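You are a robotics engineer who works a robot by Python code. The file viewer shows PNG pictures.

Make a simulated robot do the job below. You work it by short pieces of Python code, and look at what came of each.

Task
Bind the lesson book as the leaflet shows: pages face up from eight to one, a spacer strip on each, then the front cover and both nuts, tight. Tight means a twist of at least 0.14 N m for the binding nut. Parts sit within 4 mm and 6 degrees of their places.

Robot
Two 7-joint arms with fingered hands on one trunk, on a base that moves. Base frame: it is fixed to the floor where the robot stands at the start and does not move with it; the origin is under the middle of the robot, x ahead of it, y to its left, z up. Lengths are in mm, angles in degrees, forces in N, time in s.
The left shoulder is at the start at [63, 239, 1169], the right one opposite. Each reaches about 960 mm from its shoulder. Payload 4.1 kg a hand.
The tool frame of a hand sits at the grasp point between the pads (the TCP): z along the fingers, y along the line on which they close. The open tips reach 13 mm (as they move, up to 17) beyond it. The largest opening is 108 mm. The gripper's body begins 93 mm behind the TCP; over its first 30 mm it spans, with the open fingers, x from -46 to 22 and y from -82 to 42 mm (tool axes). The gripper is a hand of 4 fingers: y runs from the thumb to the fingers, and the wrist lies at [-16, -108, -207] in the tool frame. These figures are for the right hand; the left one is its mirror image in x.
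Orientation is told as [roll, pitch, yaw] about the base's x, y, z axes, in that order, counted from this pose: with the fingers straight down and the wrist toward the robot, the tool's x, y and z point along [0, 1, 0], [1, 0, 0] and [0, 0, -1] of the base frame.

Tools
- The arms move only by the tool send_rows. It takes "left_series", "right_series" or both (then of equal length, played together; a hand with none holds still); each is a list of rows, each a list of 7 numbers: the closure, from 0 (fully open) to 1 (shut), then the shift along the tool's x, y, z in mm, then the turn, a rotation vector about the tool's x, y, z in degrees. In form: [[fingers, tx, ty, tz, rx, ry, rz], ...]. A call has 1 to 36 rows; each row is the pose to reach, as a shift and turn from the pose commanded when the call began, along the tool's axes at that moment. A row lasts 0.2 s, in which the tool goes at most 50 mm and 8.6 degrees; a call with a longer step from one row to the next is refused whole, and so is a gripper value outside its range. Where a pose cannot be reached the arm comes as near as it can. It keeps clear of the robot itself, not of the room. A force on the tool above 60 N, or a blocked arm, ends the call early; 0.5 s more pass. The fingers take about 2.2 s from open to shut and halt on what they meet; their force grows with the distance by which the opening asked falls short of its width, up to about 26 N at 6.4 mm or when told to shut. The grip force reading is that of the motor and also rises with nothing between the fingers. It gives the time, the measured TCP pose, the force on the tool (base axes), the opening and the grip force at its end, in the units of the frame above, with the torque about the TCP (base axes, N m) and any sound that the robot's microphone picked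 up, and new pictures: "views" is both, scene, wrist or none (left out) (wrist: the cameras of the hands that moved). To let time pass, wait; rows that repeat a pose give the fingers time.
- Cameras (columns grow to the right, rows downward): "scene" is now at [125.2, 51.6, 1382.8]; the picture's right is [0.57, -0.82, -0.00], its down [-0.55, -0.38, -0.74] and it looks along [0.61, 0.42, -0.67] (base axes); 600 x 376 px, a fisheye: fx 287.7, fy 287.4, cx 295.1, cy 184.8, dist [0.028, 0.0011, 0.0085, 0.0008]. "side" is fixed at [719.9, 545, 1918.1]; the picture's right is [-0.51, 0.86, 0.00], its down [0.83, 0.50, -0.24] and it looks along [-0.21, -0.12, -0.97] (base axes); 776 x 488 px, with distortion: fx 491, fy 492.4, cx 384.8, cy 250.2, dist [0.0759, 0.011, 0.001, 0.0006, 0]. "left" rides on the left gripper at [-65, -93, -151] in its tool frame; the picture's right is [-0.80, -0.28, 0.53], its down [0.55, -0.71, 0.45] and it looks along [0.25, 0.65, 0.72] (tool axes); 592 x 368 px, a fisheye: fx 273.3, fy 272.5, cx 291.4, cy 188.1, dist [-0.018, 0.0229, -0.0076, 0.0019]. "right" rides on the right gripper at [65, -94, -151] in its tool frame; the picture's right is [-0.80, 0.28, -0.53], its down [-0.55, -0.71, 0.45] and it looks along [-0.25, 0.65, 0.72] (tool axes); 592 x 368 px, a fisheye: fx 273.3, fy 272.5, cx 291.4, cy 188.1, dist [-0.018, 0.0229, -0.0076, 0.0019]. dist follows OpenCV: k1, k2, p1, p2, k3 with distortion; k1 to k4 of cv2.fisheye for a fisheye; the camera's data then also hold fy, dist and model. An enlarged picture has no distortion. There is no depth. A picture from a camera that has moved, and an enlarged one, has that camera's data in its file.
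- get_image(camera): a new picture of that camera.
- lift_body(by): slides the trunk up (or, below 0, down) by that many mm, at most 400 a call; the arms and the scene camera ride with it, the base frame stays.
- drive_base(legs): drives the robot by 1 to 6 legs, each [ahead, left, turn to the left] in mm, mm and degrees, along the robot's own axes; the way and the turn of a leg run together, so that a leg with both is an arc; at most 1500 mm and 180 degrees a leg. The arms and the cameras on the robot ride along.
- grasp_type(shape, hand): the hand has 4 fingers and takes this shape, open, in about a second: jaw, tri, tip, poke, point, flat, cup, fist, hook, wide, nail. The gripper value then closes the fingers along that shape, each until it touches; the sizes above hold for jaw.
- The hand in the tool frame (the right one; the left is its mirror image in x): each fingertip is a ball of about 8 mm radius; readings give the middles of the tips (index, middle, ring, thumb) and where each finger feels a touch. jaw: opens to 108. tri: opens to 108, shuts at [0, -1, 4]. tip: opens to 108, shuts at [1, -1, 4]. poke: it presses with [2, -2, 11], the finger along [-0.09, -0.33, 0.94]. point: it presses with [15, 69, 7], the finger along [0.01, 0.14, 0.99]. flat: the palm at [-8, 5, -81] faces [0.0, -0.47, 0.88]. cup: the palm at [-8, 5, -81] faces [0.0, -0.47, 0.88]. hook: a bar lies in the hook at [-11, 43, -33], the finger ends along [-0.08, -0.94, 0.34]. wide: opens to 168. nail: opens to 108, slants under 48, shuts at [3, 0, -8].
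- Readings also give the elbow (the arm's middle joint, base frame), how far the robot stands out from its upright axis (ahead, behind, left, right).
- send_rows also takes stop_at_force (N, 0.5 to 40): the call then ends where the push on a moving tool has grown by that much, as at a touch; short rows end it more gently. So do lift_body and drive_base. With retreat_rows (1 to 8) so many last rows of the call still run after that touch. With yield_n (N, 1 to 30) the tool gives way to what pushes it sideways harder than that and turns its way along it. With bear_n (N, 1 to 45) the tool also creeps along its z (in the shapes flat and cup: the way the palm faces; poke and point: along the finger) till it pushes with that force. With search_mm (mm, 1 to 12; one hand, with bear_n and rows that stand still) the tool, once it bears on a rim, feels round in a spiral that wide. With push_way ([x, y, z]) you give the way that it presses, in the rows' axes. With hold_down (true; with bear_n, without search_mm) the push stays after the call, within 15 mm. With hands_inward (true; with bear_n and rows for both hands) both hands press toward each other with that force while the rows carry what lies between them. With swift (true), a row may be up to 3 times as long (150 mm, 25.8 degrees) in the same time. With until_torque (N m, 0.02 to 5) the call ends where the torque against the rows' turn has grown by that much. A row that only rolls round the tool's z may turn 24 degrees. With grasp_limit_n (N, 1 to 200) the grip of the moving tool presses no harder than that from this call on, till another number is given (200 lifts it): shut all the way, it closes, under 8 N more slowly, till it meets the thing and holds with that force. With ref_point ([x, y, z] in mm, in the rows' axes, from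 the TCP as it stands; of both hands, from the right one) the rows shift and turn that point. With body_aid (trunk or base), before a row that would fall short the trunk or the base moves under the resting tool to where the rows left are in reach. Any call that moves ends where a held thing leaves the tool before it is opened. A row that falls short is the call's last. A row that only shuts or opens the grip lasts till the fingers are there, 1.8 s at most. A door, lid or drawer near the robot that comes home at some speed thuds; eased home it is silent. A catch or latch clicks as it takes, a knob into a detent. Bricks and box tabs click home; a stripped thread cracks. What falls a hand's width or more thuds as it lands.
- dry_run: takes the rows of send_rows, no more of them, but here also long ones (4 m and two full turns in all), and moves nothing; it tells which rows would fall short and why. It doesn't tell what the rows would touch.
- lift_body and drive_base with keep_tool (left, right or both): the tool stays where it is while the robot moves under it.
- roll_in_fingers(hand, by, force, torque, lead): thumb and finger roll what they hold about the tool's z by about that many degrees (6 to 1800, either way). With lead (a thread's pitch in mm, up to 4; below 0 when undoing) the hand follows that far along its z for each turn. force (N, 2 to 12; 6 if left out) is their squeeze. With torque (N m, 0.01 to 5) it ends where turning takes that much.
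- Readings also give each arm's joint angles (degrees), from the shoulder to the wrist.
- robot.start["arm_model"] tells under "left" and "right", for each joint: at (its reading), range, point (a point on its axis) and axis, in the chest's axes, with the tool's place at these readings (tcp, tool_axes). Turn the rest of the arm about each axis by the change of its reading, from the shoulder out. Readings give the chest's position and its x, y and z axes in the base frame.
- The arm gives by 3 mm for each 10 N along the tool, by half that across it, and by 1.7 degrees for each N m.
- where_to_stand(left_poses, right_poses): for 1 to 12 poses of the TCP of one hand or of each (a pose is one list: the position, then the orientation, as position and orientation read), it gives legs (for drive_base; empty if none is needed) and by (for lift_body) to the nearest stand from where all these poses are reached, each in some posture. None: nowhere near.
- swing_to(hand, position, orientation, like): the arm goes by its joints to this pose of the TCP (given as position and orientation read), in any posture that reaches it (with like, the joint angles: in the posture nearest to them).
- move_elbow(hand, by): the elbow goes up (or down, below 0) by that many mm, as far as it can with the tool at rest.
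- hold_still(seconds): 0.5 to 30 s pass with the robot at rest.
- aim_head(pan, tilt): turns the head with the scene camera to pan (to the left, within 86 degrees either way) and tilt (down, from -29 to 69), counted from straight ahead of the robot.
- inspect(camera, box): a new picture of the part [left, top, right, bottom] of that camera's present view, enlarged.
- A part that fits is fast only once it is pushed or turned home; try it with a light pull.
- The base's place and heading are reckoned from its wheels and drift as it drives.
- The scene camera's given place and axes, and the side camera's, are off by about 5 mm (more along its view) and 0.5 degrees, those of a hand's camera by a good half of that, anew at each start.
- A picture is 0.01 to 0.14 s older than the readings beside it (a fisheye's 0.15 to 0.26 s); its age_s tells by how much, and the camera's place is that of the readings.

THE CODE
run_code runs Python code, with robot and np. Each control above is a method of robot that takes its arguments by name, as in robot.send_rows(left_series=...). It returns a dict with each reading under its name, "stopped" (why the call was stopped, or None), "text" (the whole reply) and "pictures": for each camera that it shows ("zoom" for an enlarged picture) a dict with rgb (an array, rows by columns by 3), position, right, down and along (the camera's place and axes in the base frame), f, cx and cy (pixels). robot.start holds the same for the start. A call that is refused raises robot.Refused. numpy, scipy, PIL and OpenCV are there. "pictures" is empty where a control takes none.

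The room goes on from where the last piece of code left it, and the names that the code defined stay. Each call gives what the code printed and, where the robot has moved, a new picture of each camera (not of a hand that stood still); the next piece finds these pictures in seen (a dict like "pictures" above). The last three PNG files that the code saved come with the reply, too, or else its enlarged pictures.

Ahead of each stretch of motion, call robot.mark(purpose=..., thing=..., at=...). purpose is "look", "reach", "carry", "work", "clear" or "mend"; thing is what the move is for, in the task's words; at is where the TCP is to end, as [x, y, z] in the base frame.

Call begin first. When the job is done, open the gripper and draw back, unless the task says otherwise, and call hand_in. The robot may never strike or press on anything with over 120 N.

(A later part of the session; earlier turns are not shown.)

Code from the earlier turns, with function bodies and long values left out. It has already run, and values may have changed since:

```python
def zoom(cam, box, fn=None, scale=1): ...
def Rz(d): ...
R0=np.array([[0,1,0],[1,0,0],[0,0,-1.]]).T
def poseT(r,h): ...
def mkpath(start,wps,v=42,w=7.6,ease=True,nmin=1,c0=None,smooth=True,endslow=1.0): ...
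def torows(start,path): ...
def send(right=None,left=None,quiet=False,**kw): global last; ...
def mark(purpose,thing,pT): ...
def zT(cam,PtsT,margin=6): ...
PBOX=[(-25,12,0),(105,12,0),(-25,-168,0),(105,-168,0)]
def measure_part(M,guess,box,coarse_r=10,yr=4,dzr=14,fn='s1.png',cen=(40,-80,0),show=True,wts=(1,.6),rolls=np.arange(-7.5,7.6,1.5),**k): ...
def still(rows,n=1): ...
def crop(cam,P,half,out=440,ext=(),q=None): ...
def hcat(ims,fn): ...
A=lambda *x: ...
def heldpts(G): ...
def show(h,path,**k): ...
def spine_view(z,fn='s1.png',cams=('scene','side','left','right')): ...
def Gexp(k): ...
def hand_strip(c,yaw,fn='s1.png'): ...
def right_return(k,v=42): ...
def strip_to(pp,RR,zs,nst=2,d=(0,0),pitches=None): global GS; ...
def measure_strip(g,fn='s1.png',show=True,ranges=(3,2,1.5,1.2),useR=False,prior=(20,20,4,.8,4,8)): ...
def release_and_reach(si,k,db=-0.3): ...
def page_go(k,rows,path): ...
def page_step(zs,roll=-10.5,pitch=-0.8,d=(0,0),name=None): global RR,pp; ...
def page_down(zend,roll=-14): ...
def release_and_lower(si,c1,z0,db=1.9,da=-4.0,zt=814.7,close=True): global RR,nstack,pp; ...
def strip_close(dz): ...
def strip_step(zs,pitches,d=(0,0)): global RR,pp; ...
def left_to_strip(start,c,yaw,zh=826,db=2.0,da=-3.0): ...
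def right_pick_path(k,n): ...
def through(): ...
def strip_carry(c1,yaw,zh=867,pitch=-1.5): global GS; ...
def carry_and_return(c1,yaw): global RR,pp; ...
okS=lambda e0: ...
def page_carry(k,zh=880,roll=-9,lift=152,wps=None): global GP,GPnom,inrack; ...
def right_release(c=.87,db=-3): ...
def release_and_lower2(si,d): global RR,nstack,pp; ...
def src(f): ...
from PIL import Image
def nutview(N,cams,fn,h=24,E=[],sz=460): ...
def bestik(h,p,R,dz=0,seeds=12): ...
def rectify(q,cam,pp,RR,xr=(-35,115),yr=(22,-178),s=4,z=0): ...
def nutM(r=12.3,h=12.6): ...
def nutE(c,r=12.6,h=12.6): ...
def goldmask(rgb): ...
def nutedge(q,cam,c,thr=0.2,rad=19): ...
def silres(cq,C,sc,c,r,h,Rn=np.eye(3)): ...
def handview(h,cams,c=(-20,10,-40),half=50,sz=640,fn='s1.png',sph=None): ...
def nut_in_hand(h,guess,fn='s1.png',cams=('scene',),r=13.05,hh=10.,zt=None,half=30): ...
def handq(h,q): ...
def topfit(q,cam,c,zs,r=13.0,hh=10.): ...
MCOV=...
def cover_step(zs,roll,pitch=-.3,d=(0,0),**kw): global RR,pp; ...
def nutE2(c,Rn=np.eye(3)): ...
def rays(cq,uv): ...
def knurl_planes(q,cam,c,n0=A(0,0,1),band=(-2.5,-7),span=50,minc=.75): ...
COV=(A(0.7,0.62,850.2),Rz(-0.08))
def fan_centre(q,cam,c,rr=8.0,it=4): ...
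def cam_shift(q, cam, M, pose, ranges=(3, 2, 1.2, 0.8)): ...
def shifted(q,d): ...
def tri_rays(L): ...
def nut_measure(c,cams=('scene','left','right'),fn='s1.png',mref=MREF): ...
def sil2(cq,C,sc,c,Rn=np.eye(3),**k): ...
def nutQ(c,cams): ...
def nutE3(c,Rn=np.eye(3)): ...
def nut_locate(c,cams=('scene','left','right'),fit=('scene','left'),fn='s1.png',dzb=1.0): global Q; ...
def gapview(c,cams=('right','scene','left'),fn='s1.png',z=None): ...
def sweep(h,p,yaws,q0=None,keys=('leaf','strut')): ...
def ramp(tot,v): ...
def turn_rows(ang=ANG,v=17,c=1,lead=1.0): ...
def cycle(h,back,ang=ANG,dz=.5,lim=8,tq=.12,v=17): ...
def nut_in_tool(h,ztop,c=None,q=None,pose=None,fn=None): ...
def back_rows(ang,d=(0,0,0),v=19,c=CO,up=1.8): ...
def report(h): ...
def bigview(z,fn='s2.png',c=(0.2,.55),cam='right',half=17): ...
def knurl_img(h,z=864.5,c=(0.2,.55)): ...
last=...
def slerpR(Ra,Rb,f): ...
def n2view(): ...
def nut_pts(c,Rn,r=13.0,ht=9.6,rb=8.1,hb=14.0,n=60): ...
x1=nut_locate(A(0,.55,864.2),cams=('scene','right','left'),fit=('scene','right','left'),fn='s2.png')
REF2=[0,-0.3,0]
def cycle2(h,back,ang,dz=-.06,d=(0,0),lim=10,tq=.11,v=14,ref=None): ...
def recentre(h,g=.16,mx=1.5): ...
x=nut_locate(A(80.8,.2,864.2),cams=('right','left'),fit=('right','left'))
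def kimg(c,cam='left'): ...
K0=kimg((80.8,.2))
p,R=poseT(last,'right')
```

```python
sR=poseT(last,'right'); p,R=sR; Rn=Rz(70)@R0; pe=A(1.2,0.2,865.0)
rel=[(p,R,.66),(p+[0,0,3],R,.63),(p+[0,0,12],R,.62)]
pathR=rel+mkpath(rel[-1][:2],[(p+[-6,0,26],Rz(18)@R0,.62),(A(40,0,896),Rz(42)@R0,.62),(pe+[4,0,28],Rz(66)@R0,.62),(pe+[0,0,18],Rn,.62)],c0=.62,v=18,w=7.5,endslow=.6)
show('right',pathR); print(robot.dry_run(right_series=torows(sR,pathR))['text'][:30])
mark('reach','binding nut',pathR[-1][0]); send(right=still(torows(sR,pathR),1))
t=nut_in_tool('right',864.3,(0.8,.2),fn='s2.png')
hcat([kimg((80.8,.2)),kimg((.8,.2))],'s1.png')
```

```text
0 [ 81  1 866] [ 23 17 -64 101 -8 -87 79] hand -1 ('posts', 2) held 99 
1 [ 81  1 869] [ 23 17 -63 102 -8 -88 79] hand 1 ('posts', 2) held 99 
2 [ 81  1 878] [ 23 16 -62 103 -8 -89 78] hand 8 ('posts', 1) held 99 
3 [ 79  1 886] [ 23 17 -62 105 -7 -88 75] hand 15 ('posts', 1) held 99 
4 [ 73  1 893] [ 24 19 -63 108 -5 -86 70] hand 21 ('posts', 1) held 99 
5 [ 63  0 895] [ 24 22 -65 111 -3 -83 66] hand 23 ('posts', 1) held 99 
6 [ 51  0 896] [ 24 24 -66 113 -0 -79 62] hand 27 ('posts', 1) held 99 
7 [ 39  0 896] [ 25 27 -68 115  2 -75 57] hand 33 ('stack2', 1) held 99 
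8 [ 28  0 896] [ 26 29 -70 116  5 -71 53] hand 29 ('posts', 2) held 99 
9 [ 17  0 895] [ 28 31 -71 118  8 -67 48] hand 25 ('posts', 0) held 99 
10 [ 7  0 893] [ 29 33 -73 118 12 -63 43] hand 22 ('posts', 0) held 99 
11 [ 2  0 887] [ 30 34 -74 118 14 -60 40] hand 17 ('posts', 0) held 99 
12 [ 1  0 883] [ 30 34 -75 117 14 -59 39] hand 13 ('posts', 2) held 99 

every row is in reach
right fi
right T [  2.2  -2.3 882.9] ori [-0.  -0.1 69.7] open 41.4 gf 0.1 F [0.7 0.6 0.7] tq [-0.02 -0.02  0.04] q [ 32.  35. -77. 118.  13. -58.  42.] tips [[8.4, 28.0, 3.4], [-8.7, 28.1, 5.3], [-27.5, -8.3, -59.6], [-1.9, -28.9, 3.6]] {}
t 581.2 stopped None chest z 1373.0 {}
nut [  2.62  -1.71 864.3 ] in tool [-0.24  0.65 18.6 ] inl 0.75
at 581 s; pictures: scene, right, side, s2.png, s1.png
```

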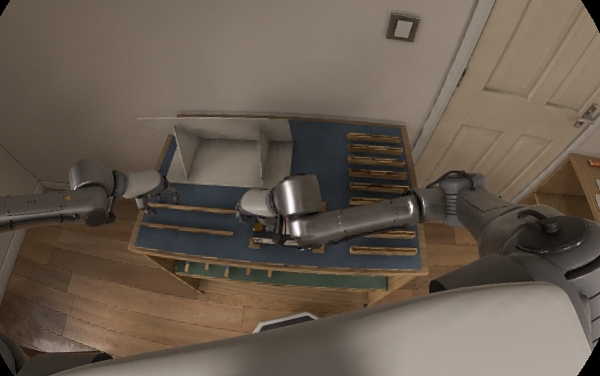

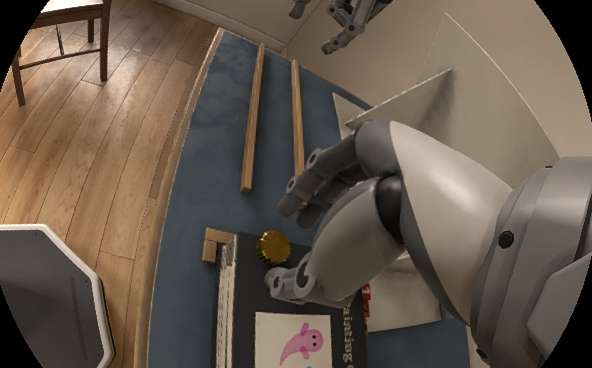

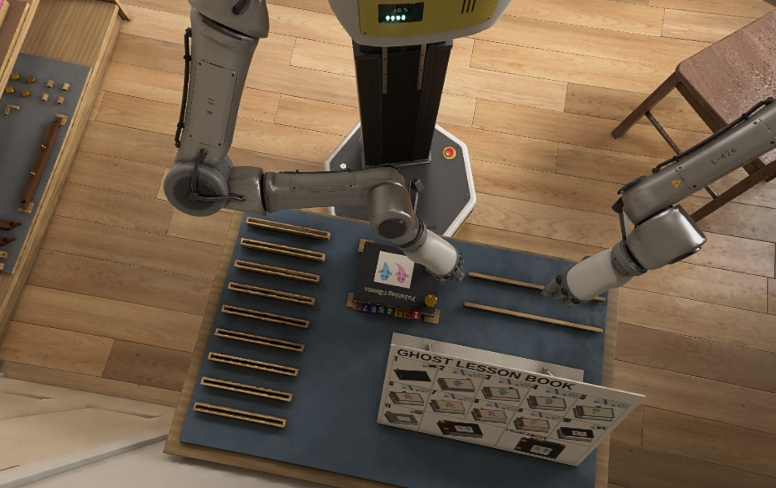

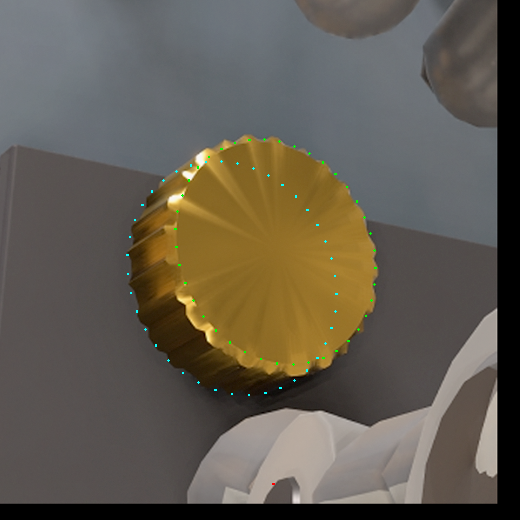

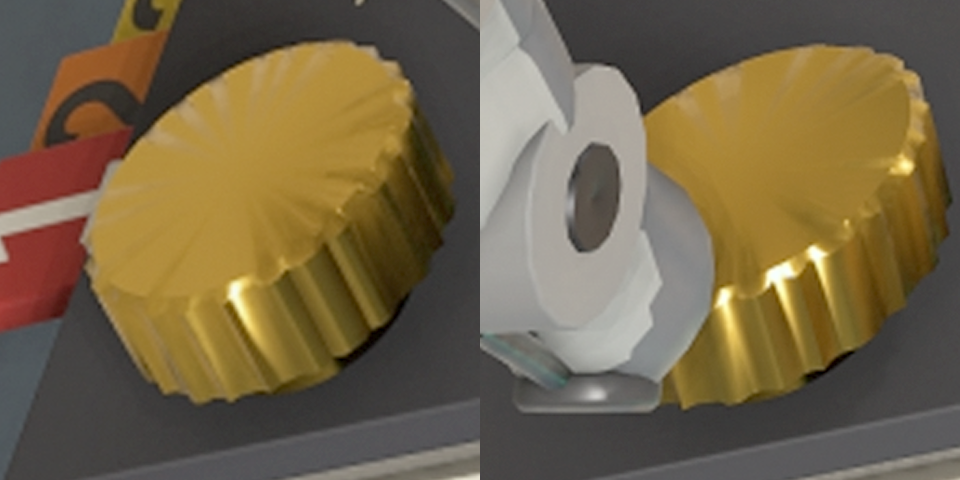

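```python
sR=poseT(last,'right'); p,R=sR; d=R@A(0,2.7,0)
pathR=[(p+d*f+[0,0,-dz],R,c) for f,dz,c in ((.7,2.5,.62),(1,7,.62),(1,11.5,.62),(1,15.5,.64),(1,17.6,.66))]
mark('reach','binding nut',pathR[-1][0]); send(right=torows(sR,pathR),stop_at_force=2.5,quiet=True); report('right')
t=nut_in_tool('right',864.3,(0.8,.2))
```

```text
t 582.7 [  2.2   1.  863.5] ori [-0.1, -0.1] 70 F [0.4, -0.5, -1.3] tq [0.0, -0.01, -0.04] gf 0.1 None None []
nut [ -0.62  -2.78 864.3 ] in tool [ 1.28 -4.53 -0.81] inl 0.49
at 583 s; pictures: scene, right, side, 1983_zoom.png
```

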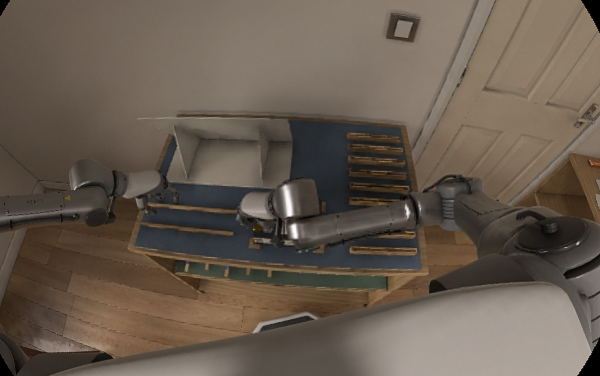

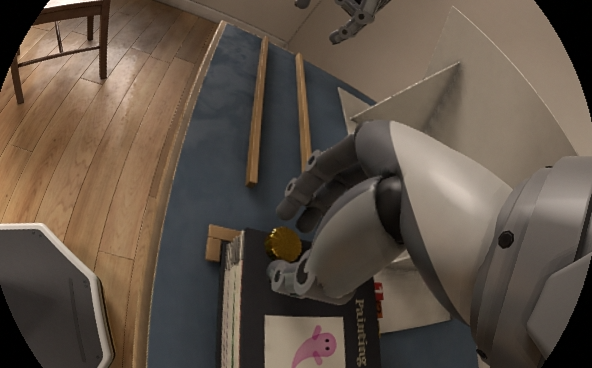

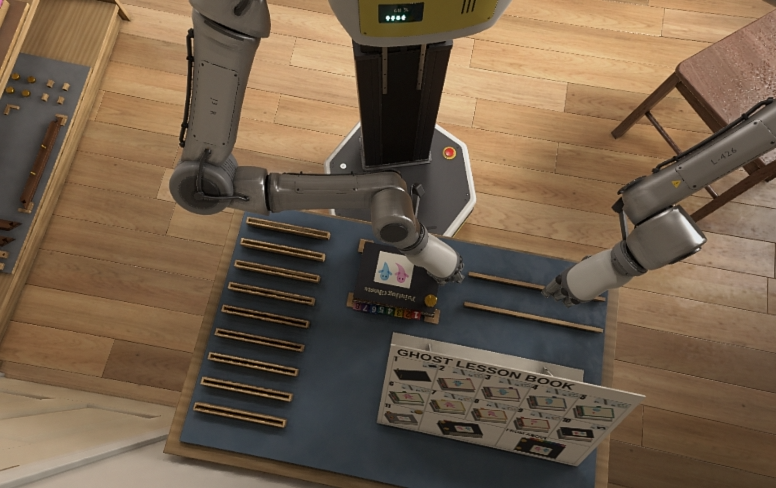

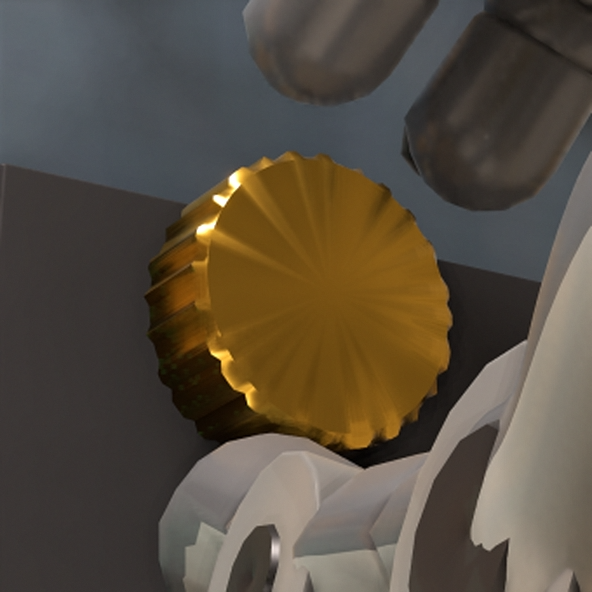

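```python
p,R=poseT(last,'right'); mark('work','binding nut',p)
send(right=[[1,.8,-.9,0,0,0,0]]*2,grasp_limit_n=26,quiet=True); report('right'); t0=last['right_ft_torque'][2]
K0=kimg((.8,.2)); S0=kimg((.8,.2),'scene')
send(right=[[1,0,0,0,0,0,a_] for a_ in np.arange(1.5,36,2.5)],ref_point=REF2,until_torque=float(np.clip(.21-t0,.12,.26)),quiet=True); report('right')
hcat([K0,kimg((.8,.2))],'s1.png'); hcat([S0,kimg((.8,.2),'scene')],'s2.png')
```

```text
t 583.6 [  2.2   0.2 865.9] ori [-0.1, -0.1] 70 F [0.0, 0.6, 0.8] tq [-0.03, -0.01, -0.03] gf 8.9 [[5.9, 11.3, 5.9], [-5.9, 11.1, 5.7], None, [-1.3, -12.7, 3.3]] None []
t 587.8 [  5.4  -2.6 865.2] ori [-0.1, 0.5] 47 F [3.3, -2.4, -0.4] tq [0.05, 0.01, 0.2] gf 26.1 [[8.0, 12.2, 4.0], [-6.5, 8.0, 3.5], None, [0.9, -12.3, 3.3]] stopped in row 11 (right hand): the torque grew by the amount asked; the commanded pose is now the measured one []
at 588 s; pictures: scene, right, side, s1.png, s2.png
```

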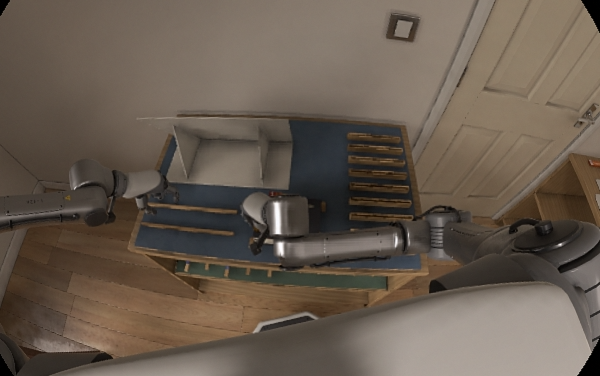

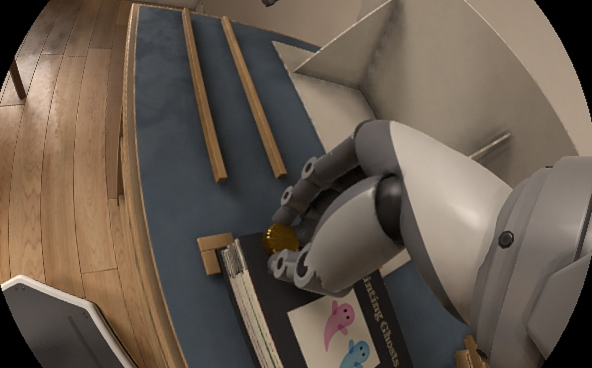

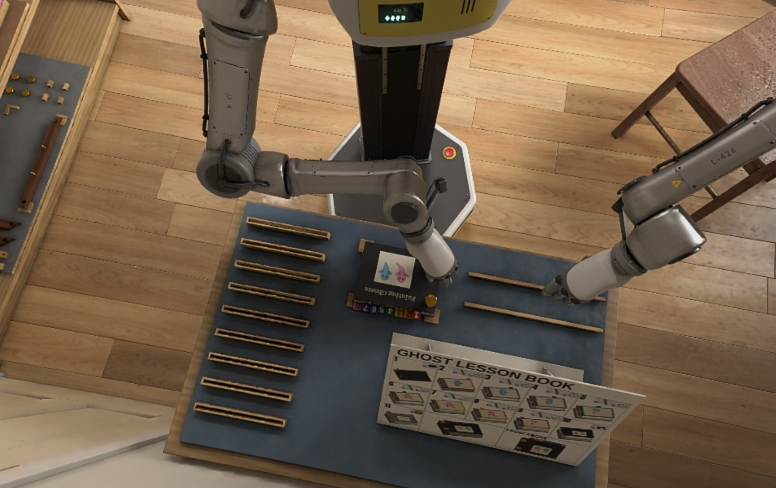

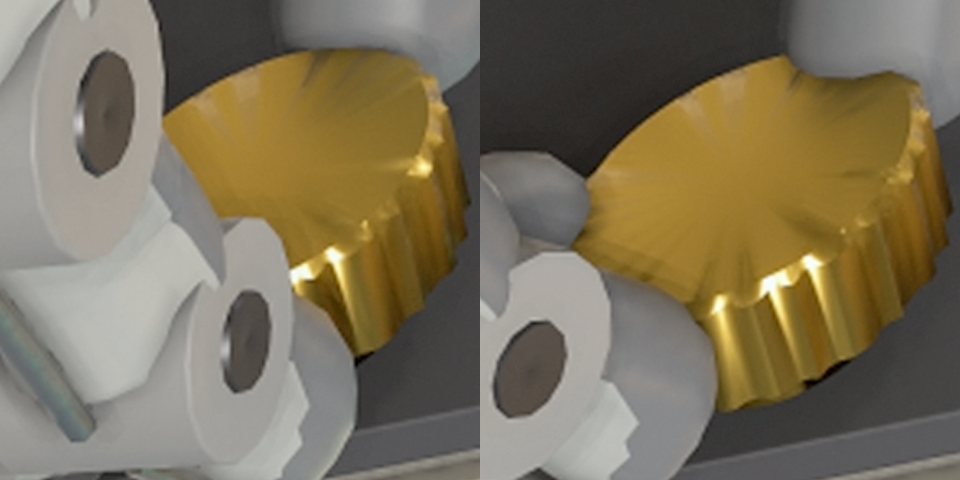

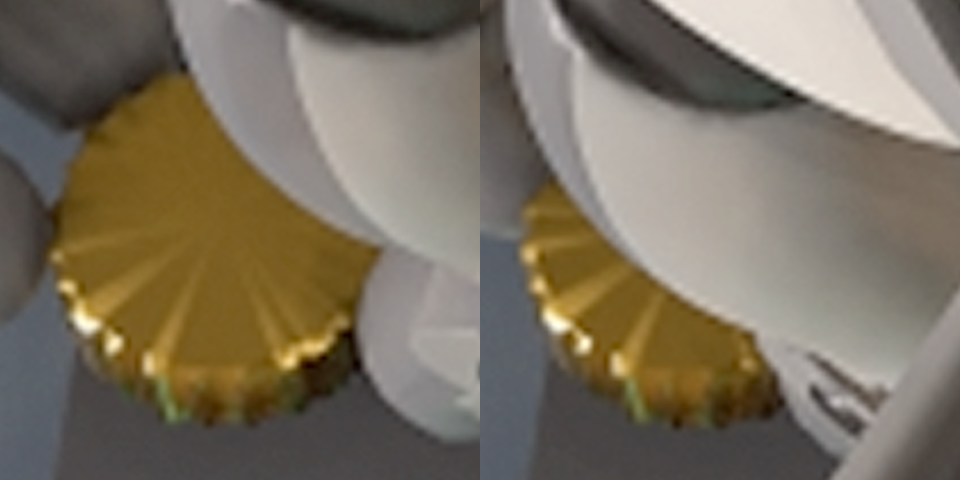

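```python
sR=poseT(last,'right'); p,R=sR
rel=[(p,R,.66),(p+[-1,.7,2],R,.62),(p+[-2,1.3,6],R,.6),(p+[-2,1.3,18],R,.58)]
pathR=rel+mkpath(rel[-1][:2],[(p+[-4,-18,55],R,.5),(A(0,-160,965),Rz(42)@R0,.3),(A(10,-300,985),Rz(35)@R0,.15)],c0=.58,v=40,w=7.5)
show('right',pathR); print(robot.dry_run(right_series=torows(sR,pathR))['text'][:30])
mark('clear','binding nut',pathR[-1][0]); send(right=torows(sR,pathR))
pp,RR=measure_part(MCOV,COV,PBOX,3,1,dzr=3,rolls=np.arange(-1.5,1.6,.75))
xa=nut_locate(A(.8,.2,864.3),cams=('scene','side','left'),fit=('scene','side','left'),fn='s2.png')
xb=nut_locate(A(80.8,.2,864.3),cams=('scene','side','left'),fit=('scene','side','left'),fn='s3.png')
```

```text
0 [ 5 -3 865] [ 23 27 -72 114 -0 -71 57] hand -1 ('posts', 2) held 99 
1 [ 4 -2 867] [ 23 27 -72 114 -0 -71 56] hand -1 ('posts', 2) held 99 
2 [ 3 -1 871] [ 23 27 -72 114 -0 -72 56] hand 2 ('posts', 2) held 99 
3 [ 3 -1 883] [ 24 27 -71 116  1 -74 56] hand 13 ('posts', 0) held 99 
4 [ 2 -8 901] [ 24 28 -71 120  2 -77 56] hand 29 ('posts', 0) held 99 
5 [ 1 -29 926] [ 24 31 -70 126  3 -80 55] hand 56 ('posts', 0) held 99 
6 [ 1 -65 943] [ 22 36 -68 132  3 -81 55] hand 79 ('stack2', 0) held 99 
7 [  0 -102 953] [ 19 41 -67 136  3 -80 56] hand 90 ('stack2', 0) held 99 
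8 [  0 -140 961] [ 16 47 -65 140  2 -79 57] hand 98 ('stack2', 0) held 99 
9 [  0 -179 969] [ 12 53 -62 144  2 -76 58] hand 106 ('stack2', 0) held 99 
10 [  2 -217 975] [ 8 60 -59 144  2 -72 60] err 25.2 hand 117 ('stack2', 0) held 99 
11 [  5 -256 981] [ 4 68 -56 144  2 -66 63] err 40.2 hand 138 ('stack2', 0) held 99 
12 [  8 -285 984] [ 0 74 -54 144  1 -61 66] err 40.9 hand 151 ('slot1', 1) held 99 
13 [ 10 -300 985] [ -1 77 -54 144 -0 -57 69] err 36.8 hand 152 ('slot1', 1) held 99 

right hand would fall short: r
right T [  -1.4 -200.9  970.8] ori [-0.2 -0.2 39.8] open 83.8 gf 0.1 F [ 0.3 -0.1  0.1] tq [-0.01 -0.03  0.  ] q [-16.  -7. -15. 144.  -1. -95. -16.] tips [[8.1, 48.7, 4.1], [-8.6, 49.2, 3.8], [-26.8, -7.0, -59.9], [-5.9, -48.9, 3.5]] {}
t 592.6 stopped None chest z 1372.1 {}
part [  0.49   0.71 849.64] [-0.05  0.35 -0.28] far hole [ 80.49   0.32 849.15] (0.12, 0.74) reg [[0.31, 0.88], [0.66, 0.88]]
scene jig [-0.47 -0.88  0.  ] label [ 0.36 -1.06  0.11] (150, 150)
side [ 0.31  0.02 -0.06] (150, 150)
left [2.14 0.71 0.09] (148, 150)
  scene at z 864.3 [1.13 0.55] 0.81
  side at z 864.3 [0.48 0.96] 0.55
  left at z 864.3 [0.86 0.19] 1.0
joint [  0.78   0.63 864.72]
scene jig [-0.46 -0.87  0.  ] label [ 0.36 -1.06  0.11] (150, 150)
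side [ 0.31  0.02 -0.06] (150, 150)
left [2.14 0.71 0.09] (148, 150)
  scene at z 864.3 [81.44  0.64] 0.54
  side at z 864.3 [80.61  0.41] 0.74
  left at z 864.3 [81.61 -0.39] 0.52
joint [ 80.93   0.47 865.1 ]
at 593 s; pictures: scene, right, side, s1.png, s2.png, s3.png
```

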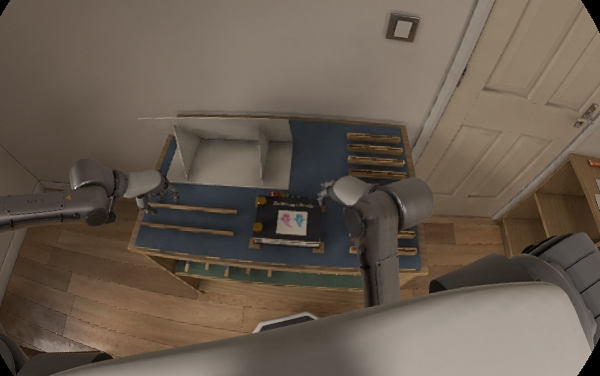

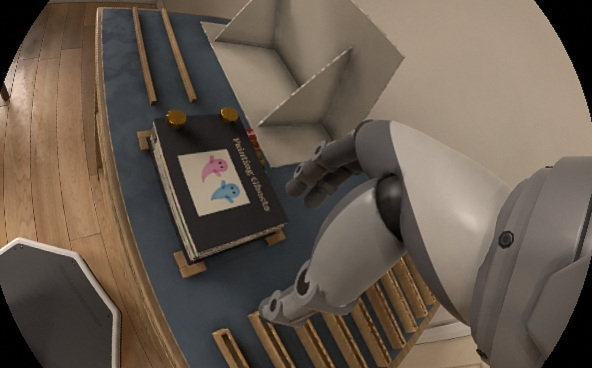

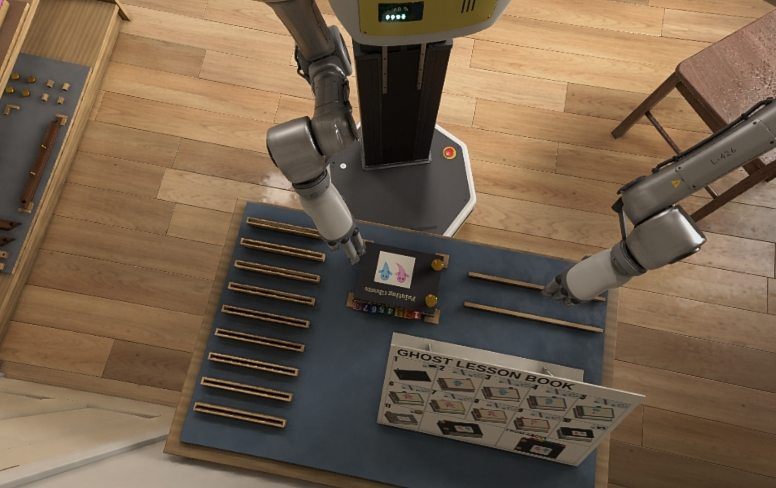

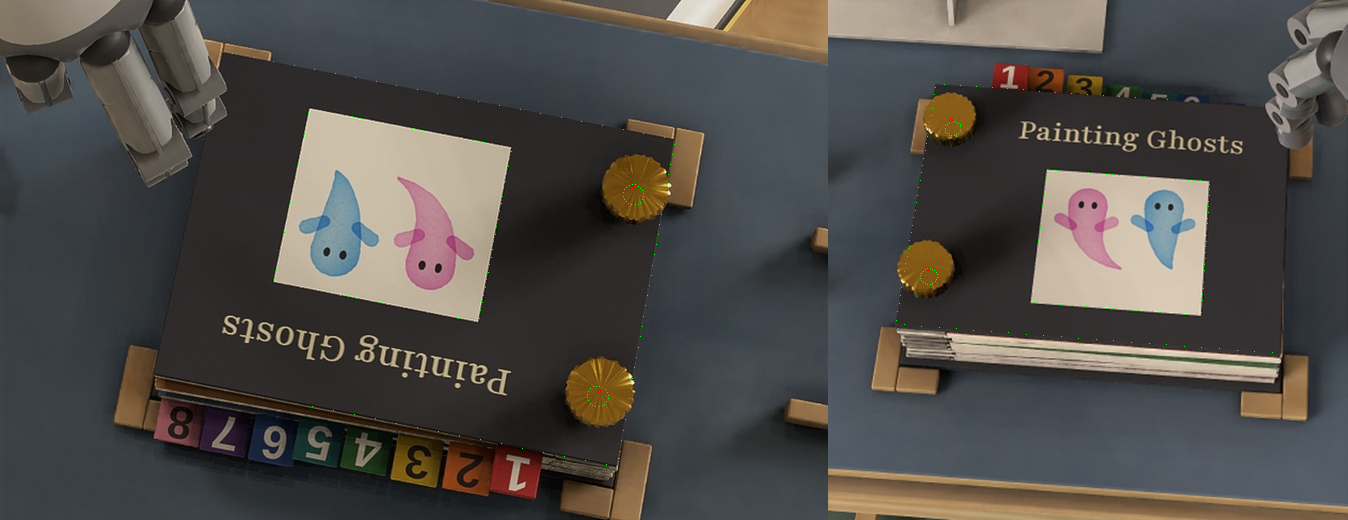

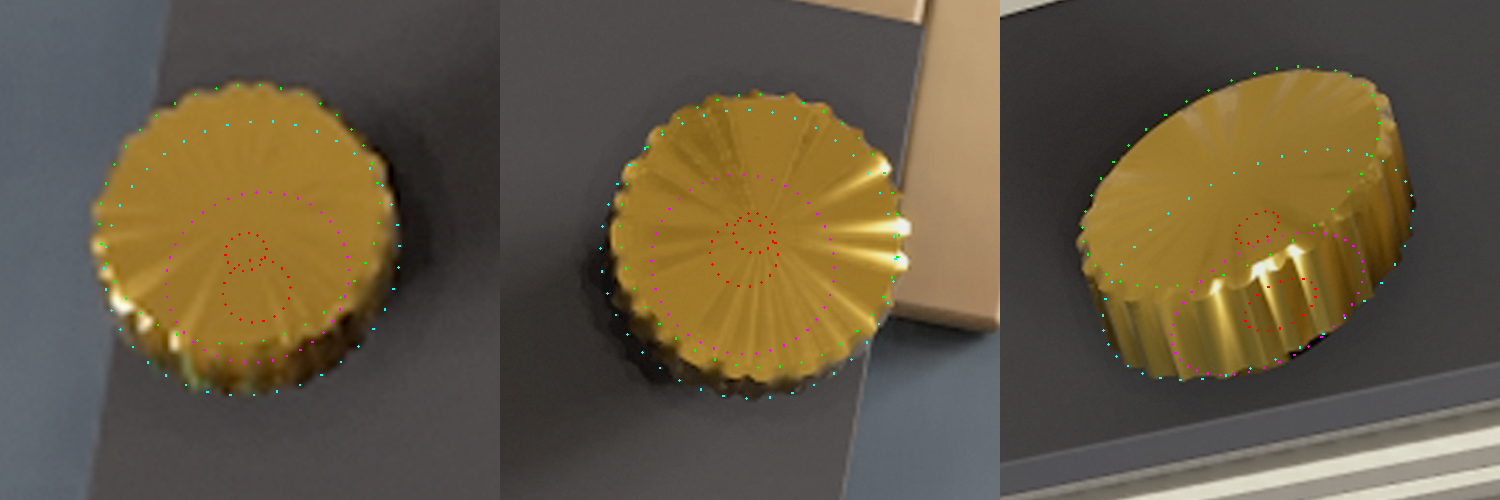

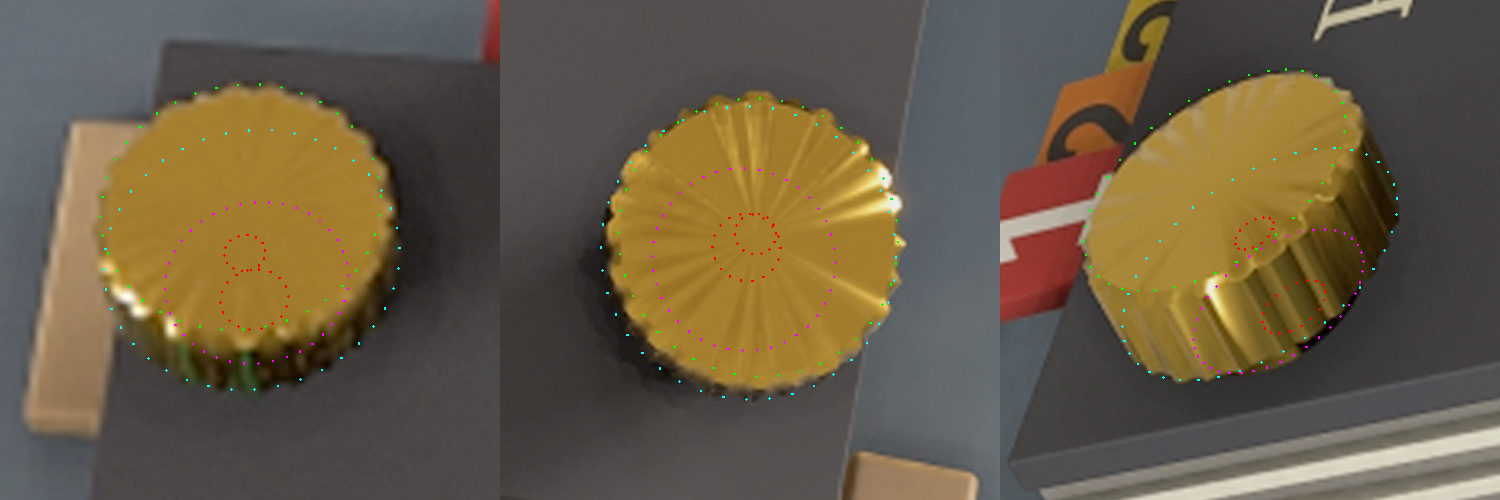

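```python
last=robot.get_image(camera='left') and last
print(last['stopped'])
q=zT('left',[(a_,b_,z_) for a_ in(-30,110) for b_ in (16,-10) for z_ in (800,866)],3)
Image.fromarray((255*(q['rgb']/255.)**.75).astype(np.uint8)).resize((1000,int(1000*q['rgb'].shape[0]/q['rgb'].shape[1])),Image.LANCZOS).save('s1.png')
q=zT('right',[(a_,b_,z_) for a_ in(-40,125) for b_ in (25,-180) for z_ in (800,866)],3)
Image.fromarray((255*(q['rgb']/255.)**.75).astype(np.uint8)).resize((900,int(900*q['rgb'].shape[0]/q['rgb'].shape[1])),Image.LANCZOS).save('s2.png')
q=zoom('side',[365,322,660,475]); Image.fromarray((255*(q['rgb']/255.)**.7).astype(np.uint8)).save('s3.png')
```

```text
None
at 593 s; pictures: s1.png, s2.png, s3.png
```

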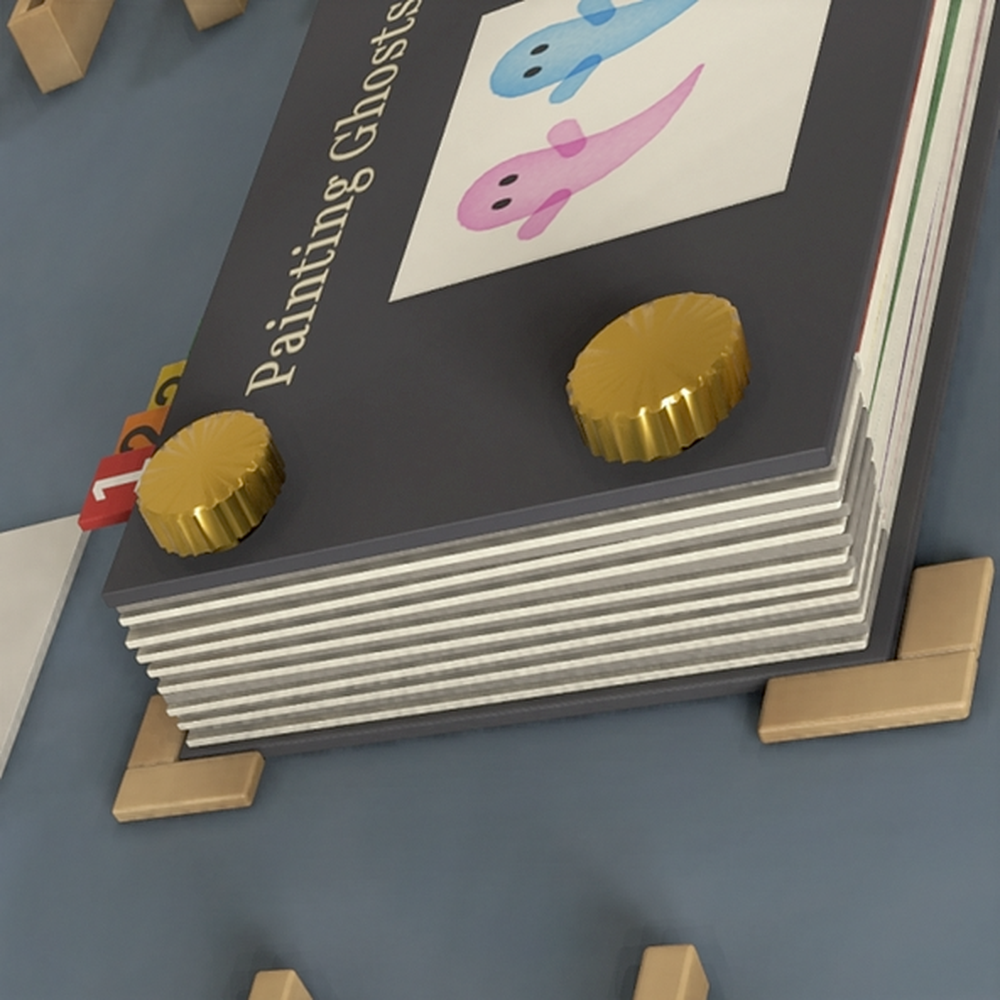

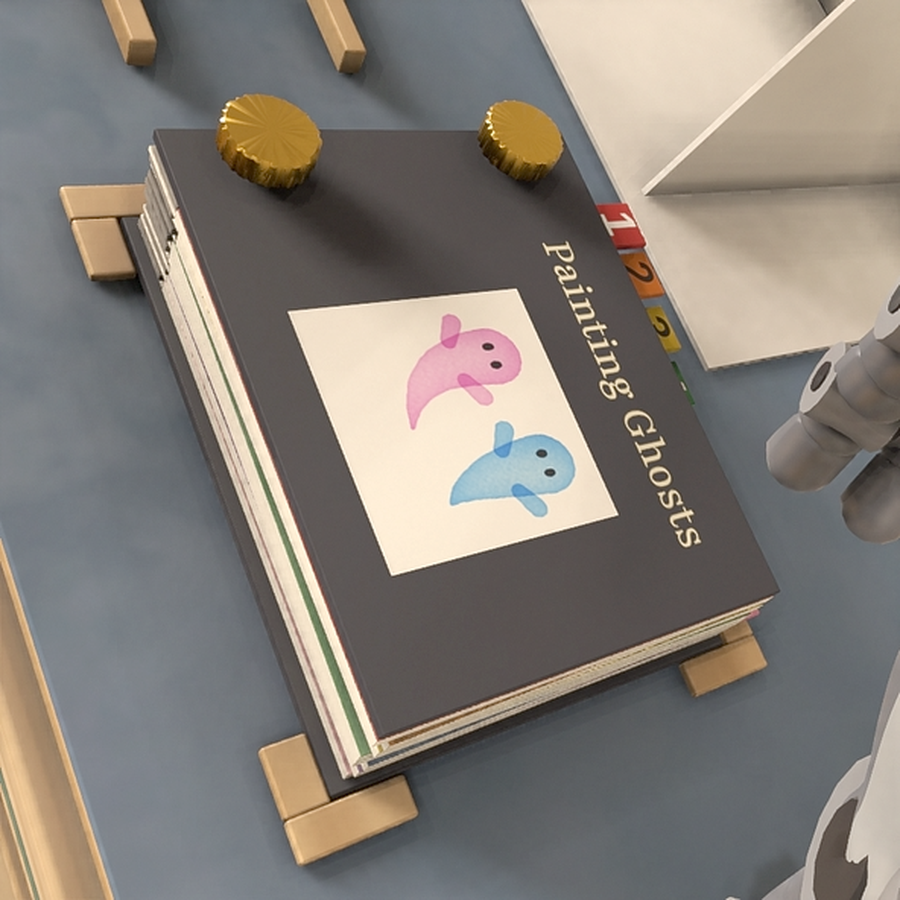

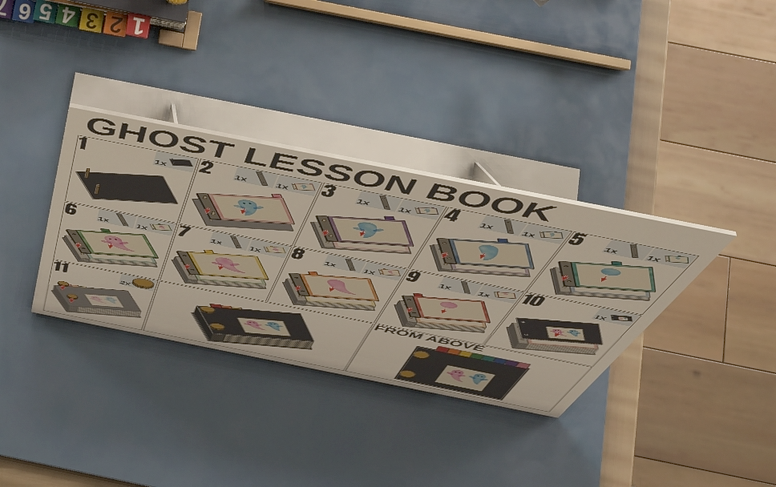

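Request:
hand_in()

```text
Handed in.
```

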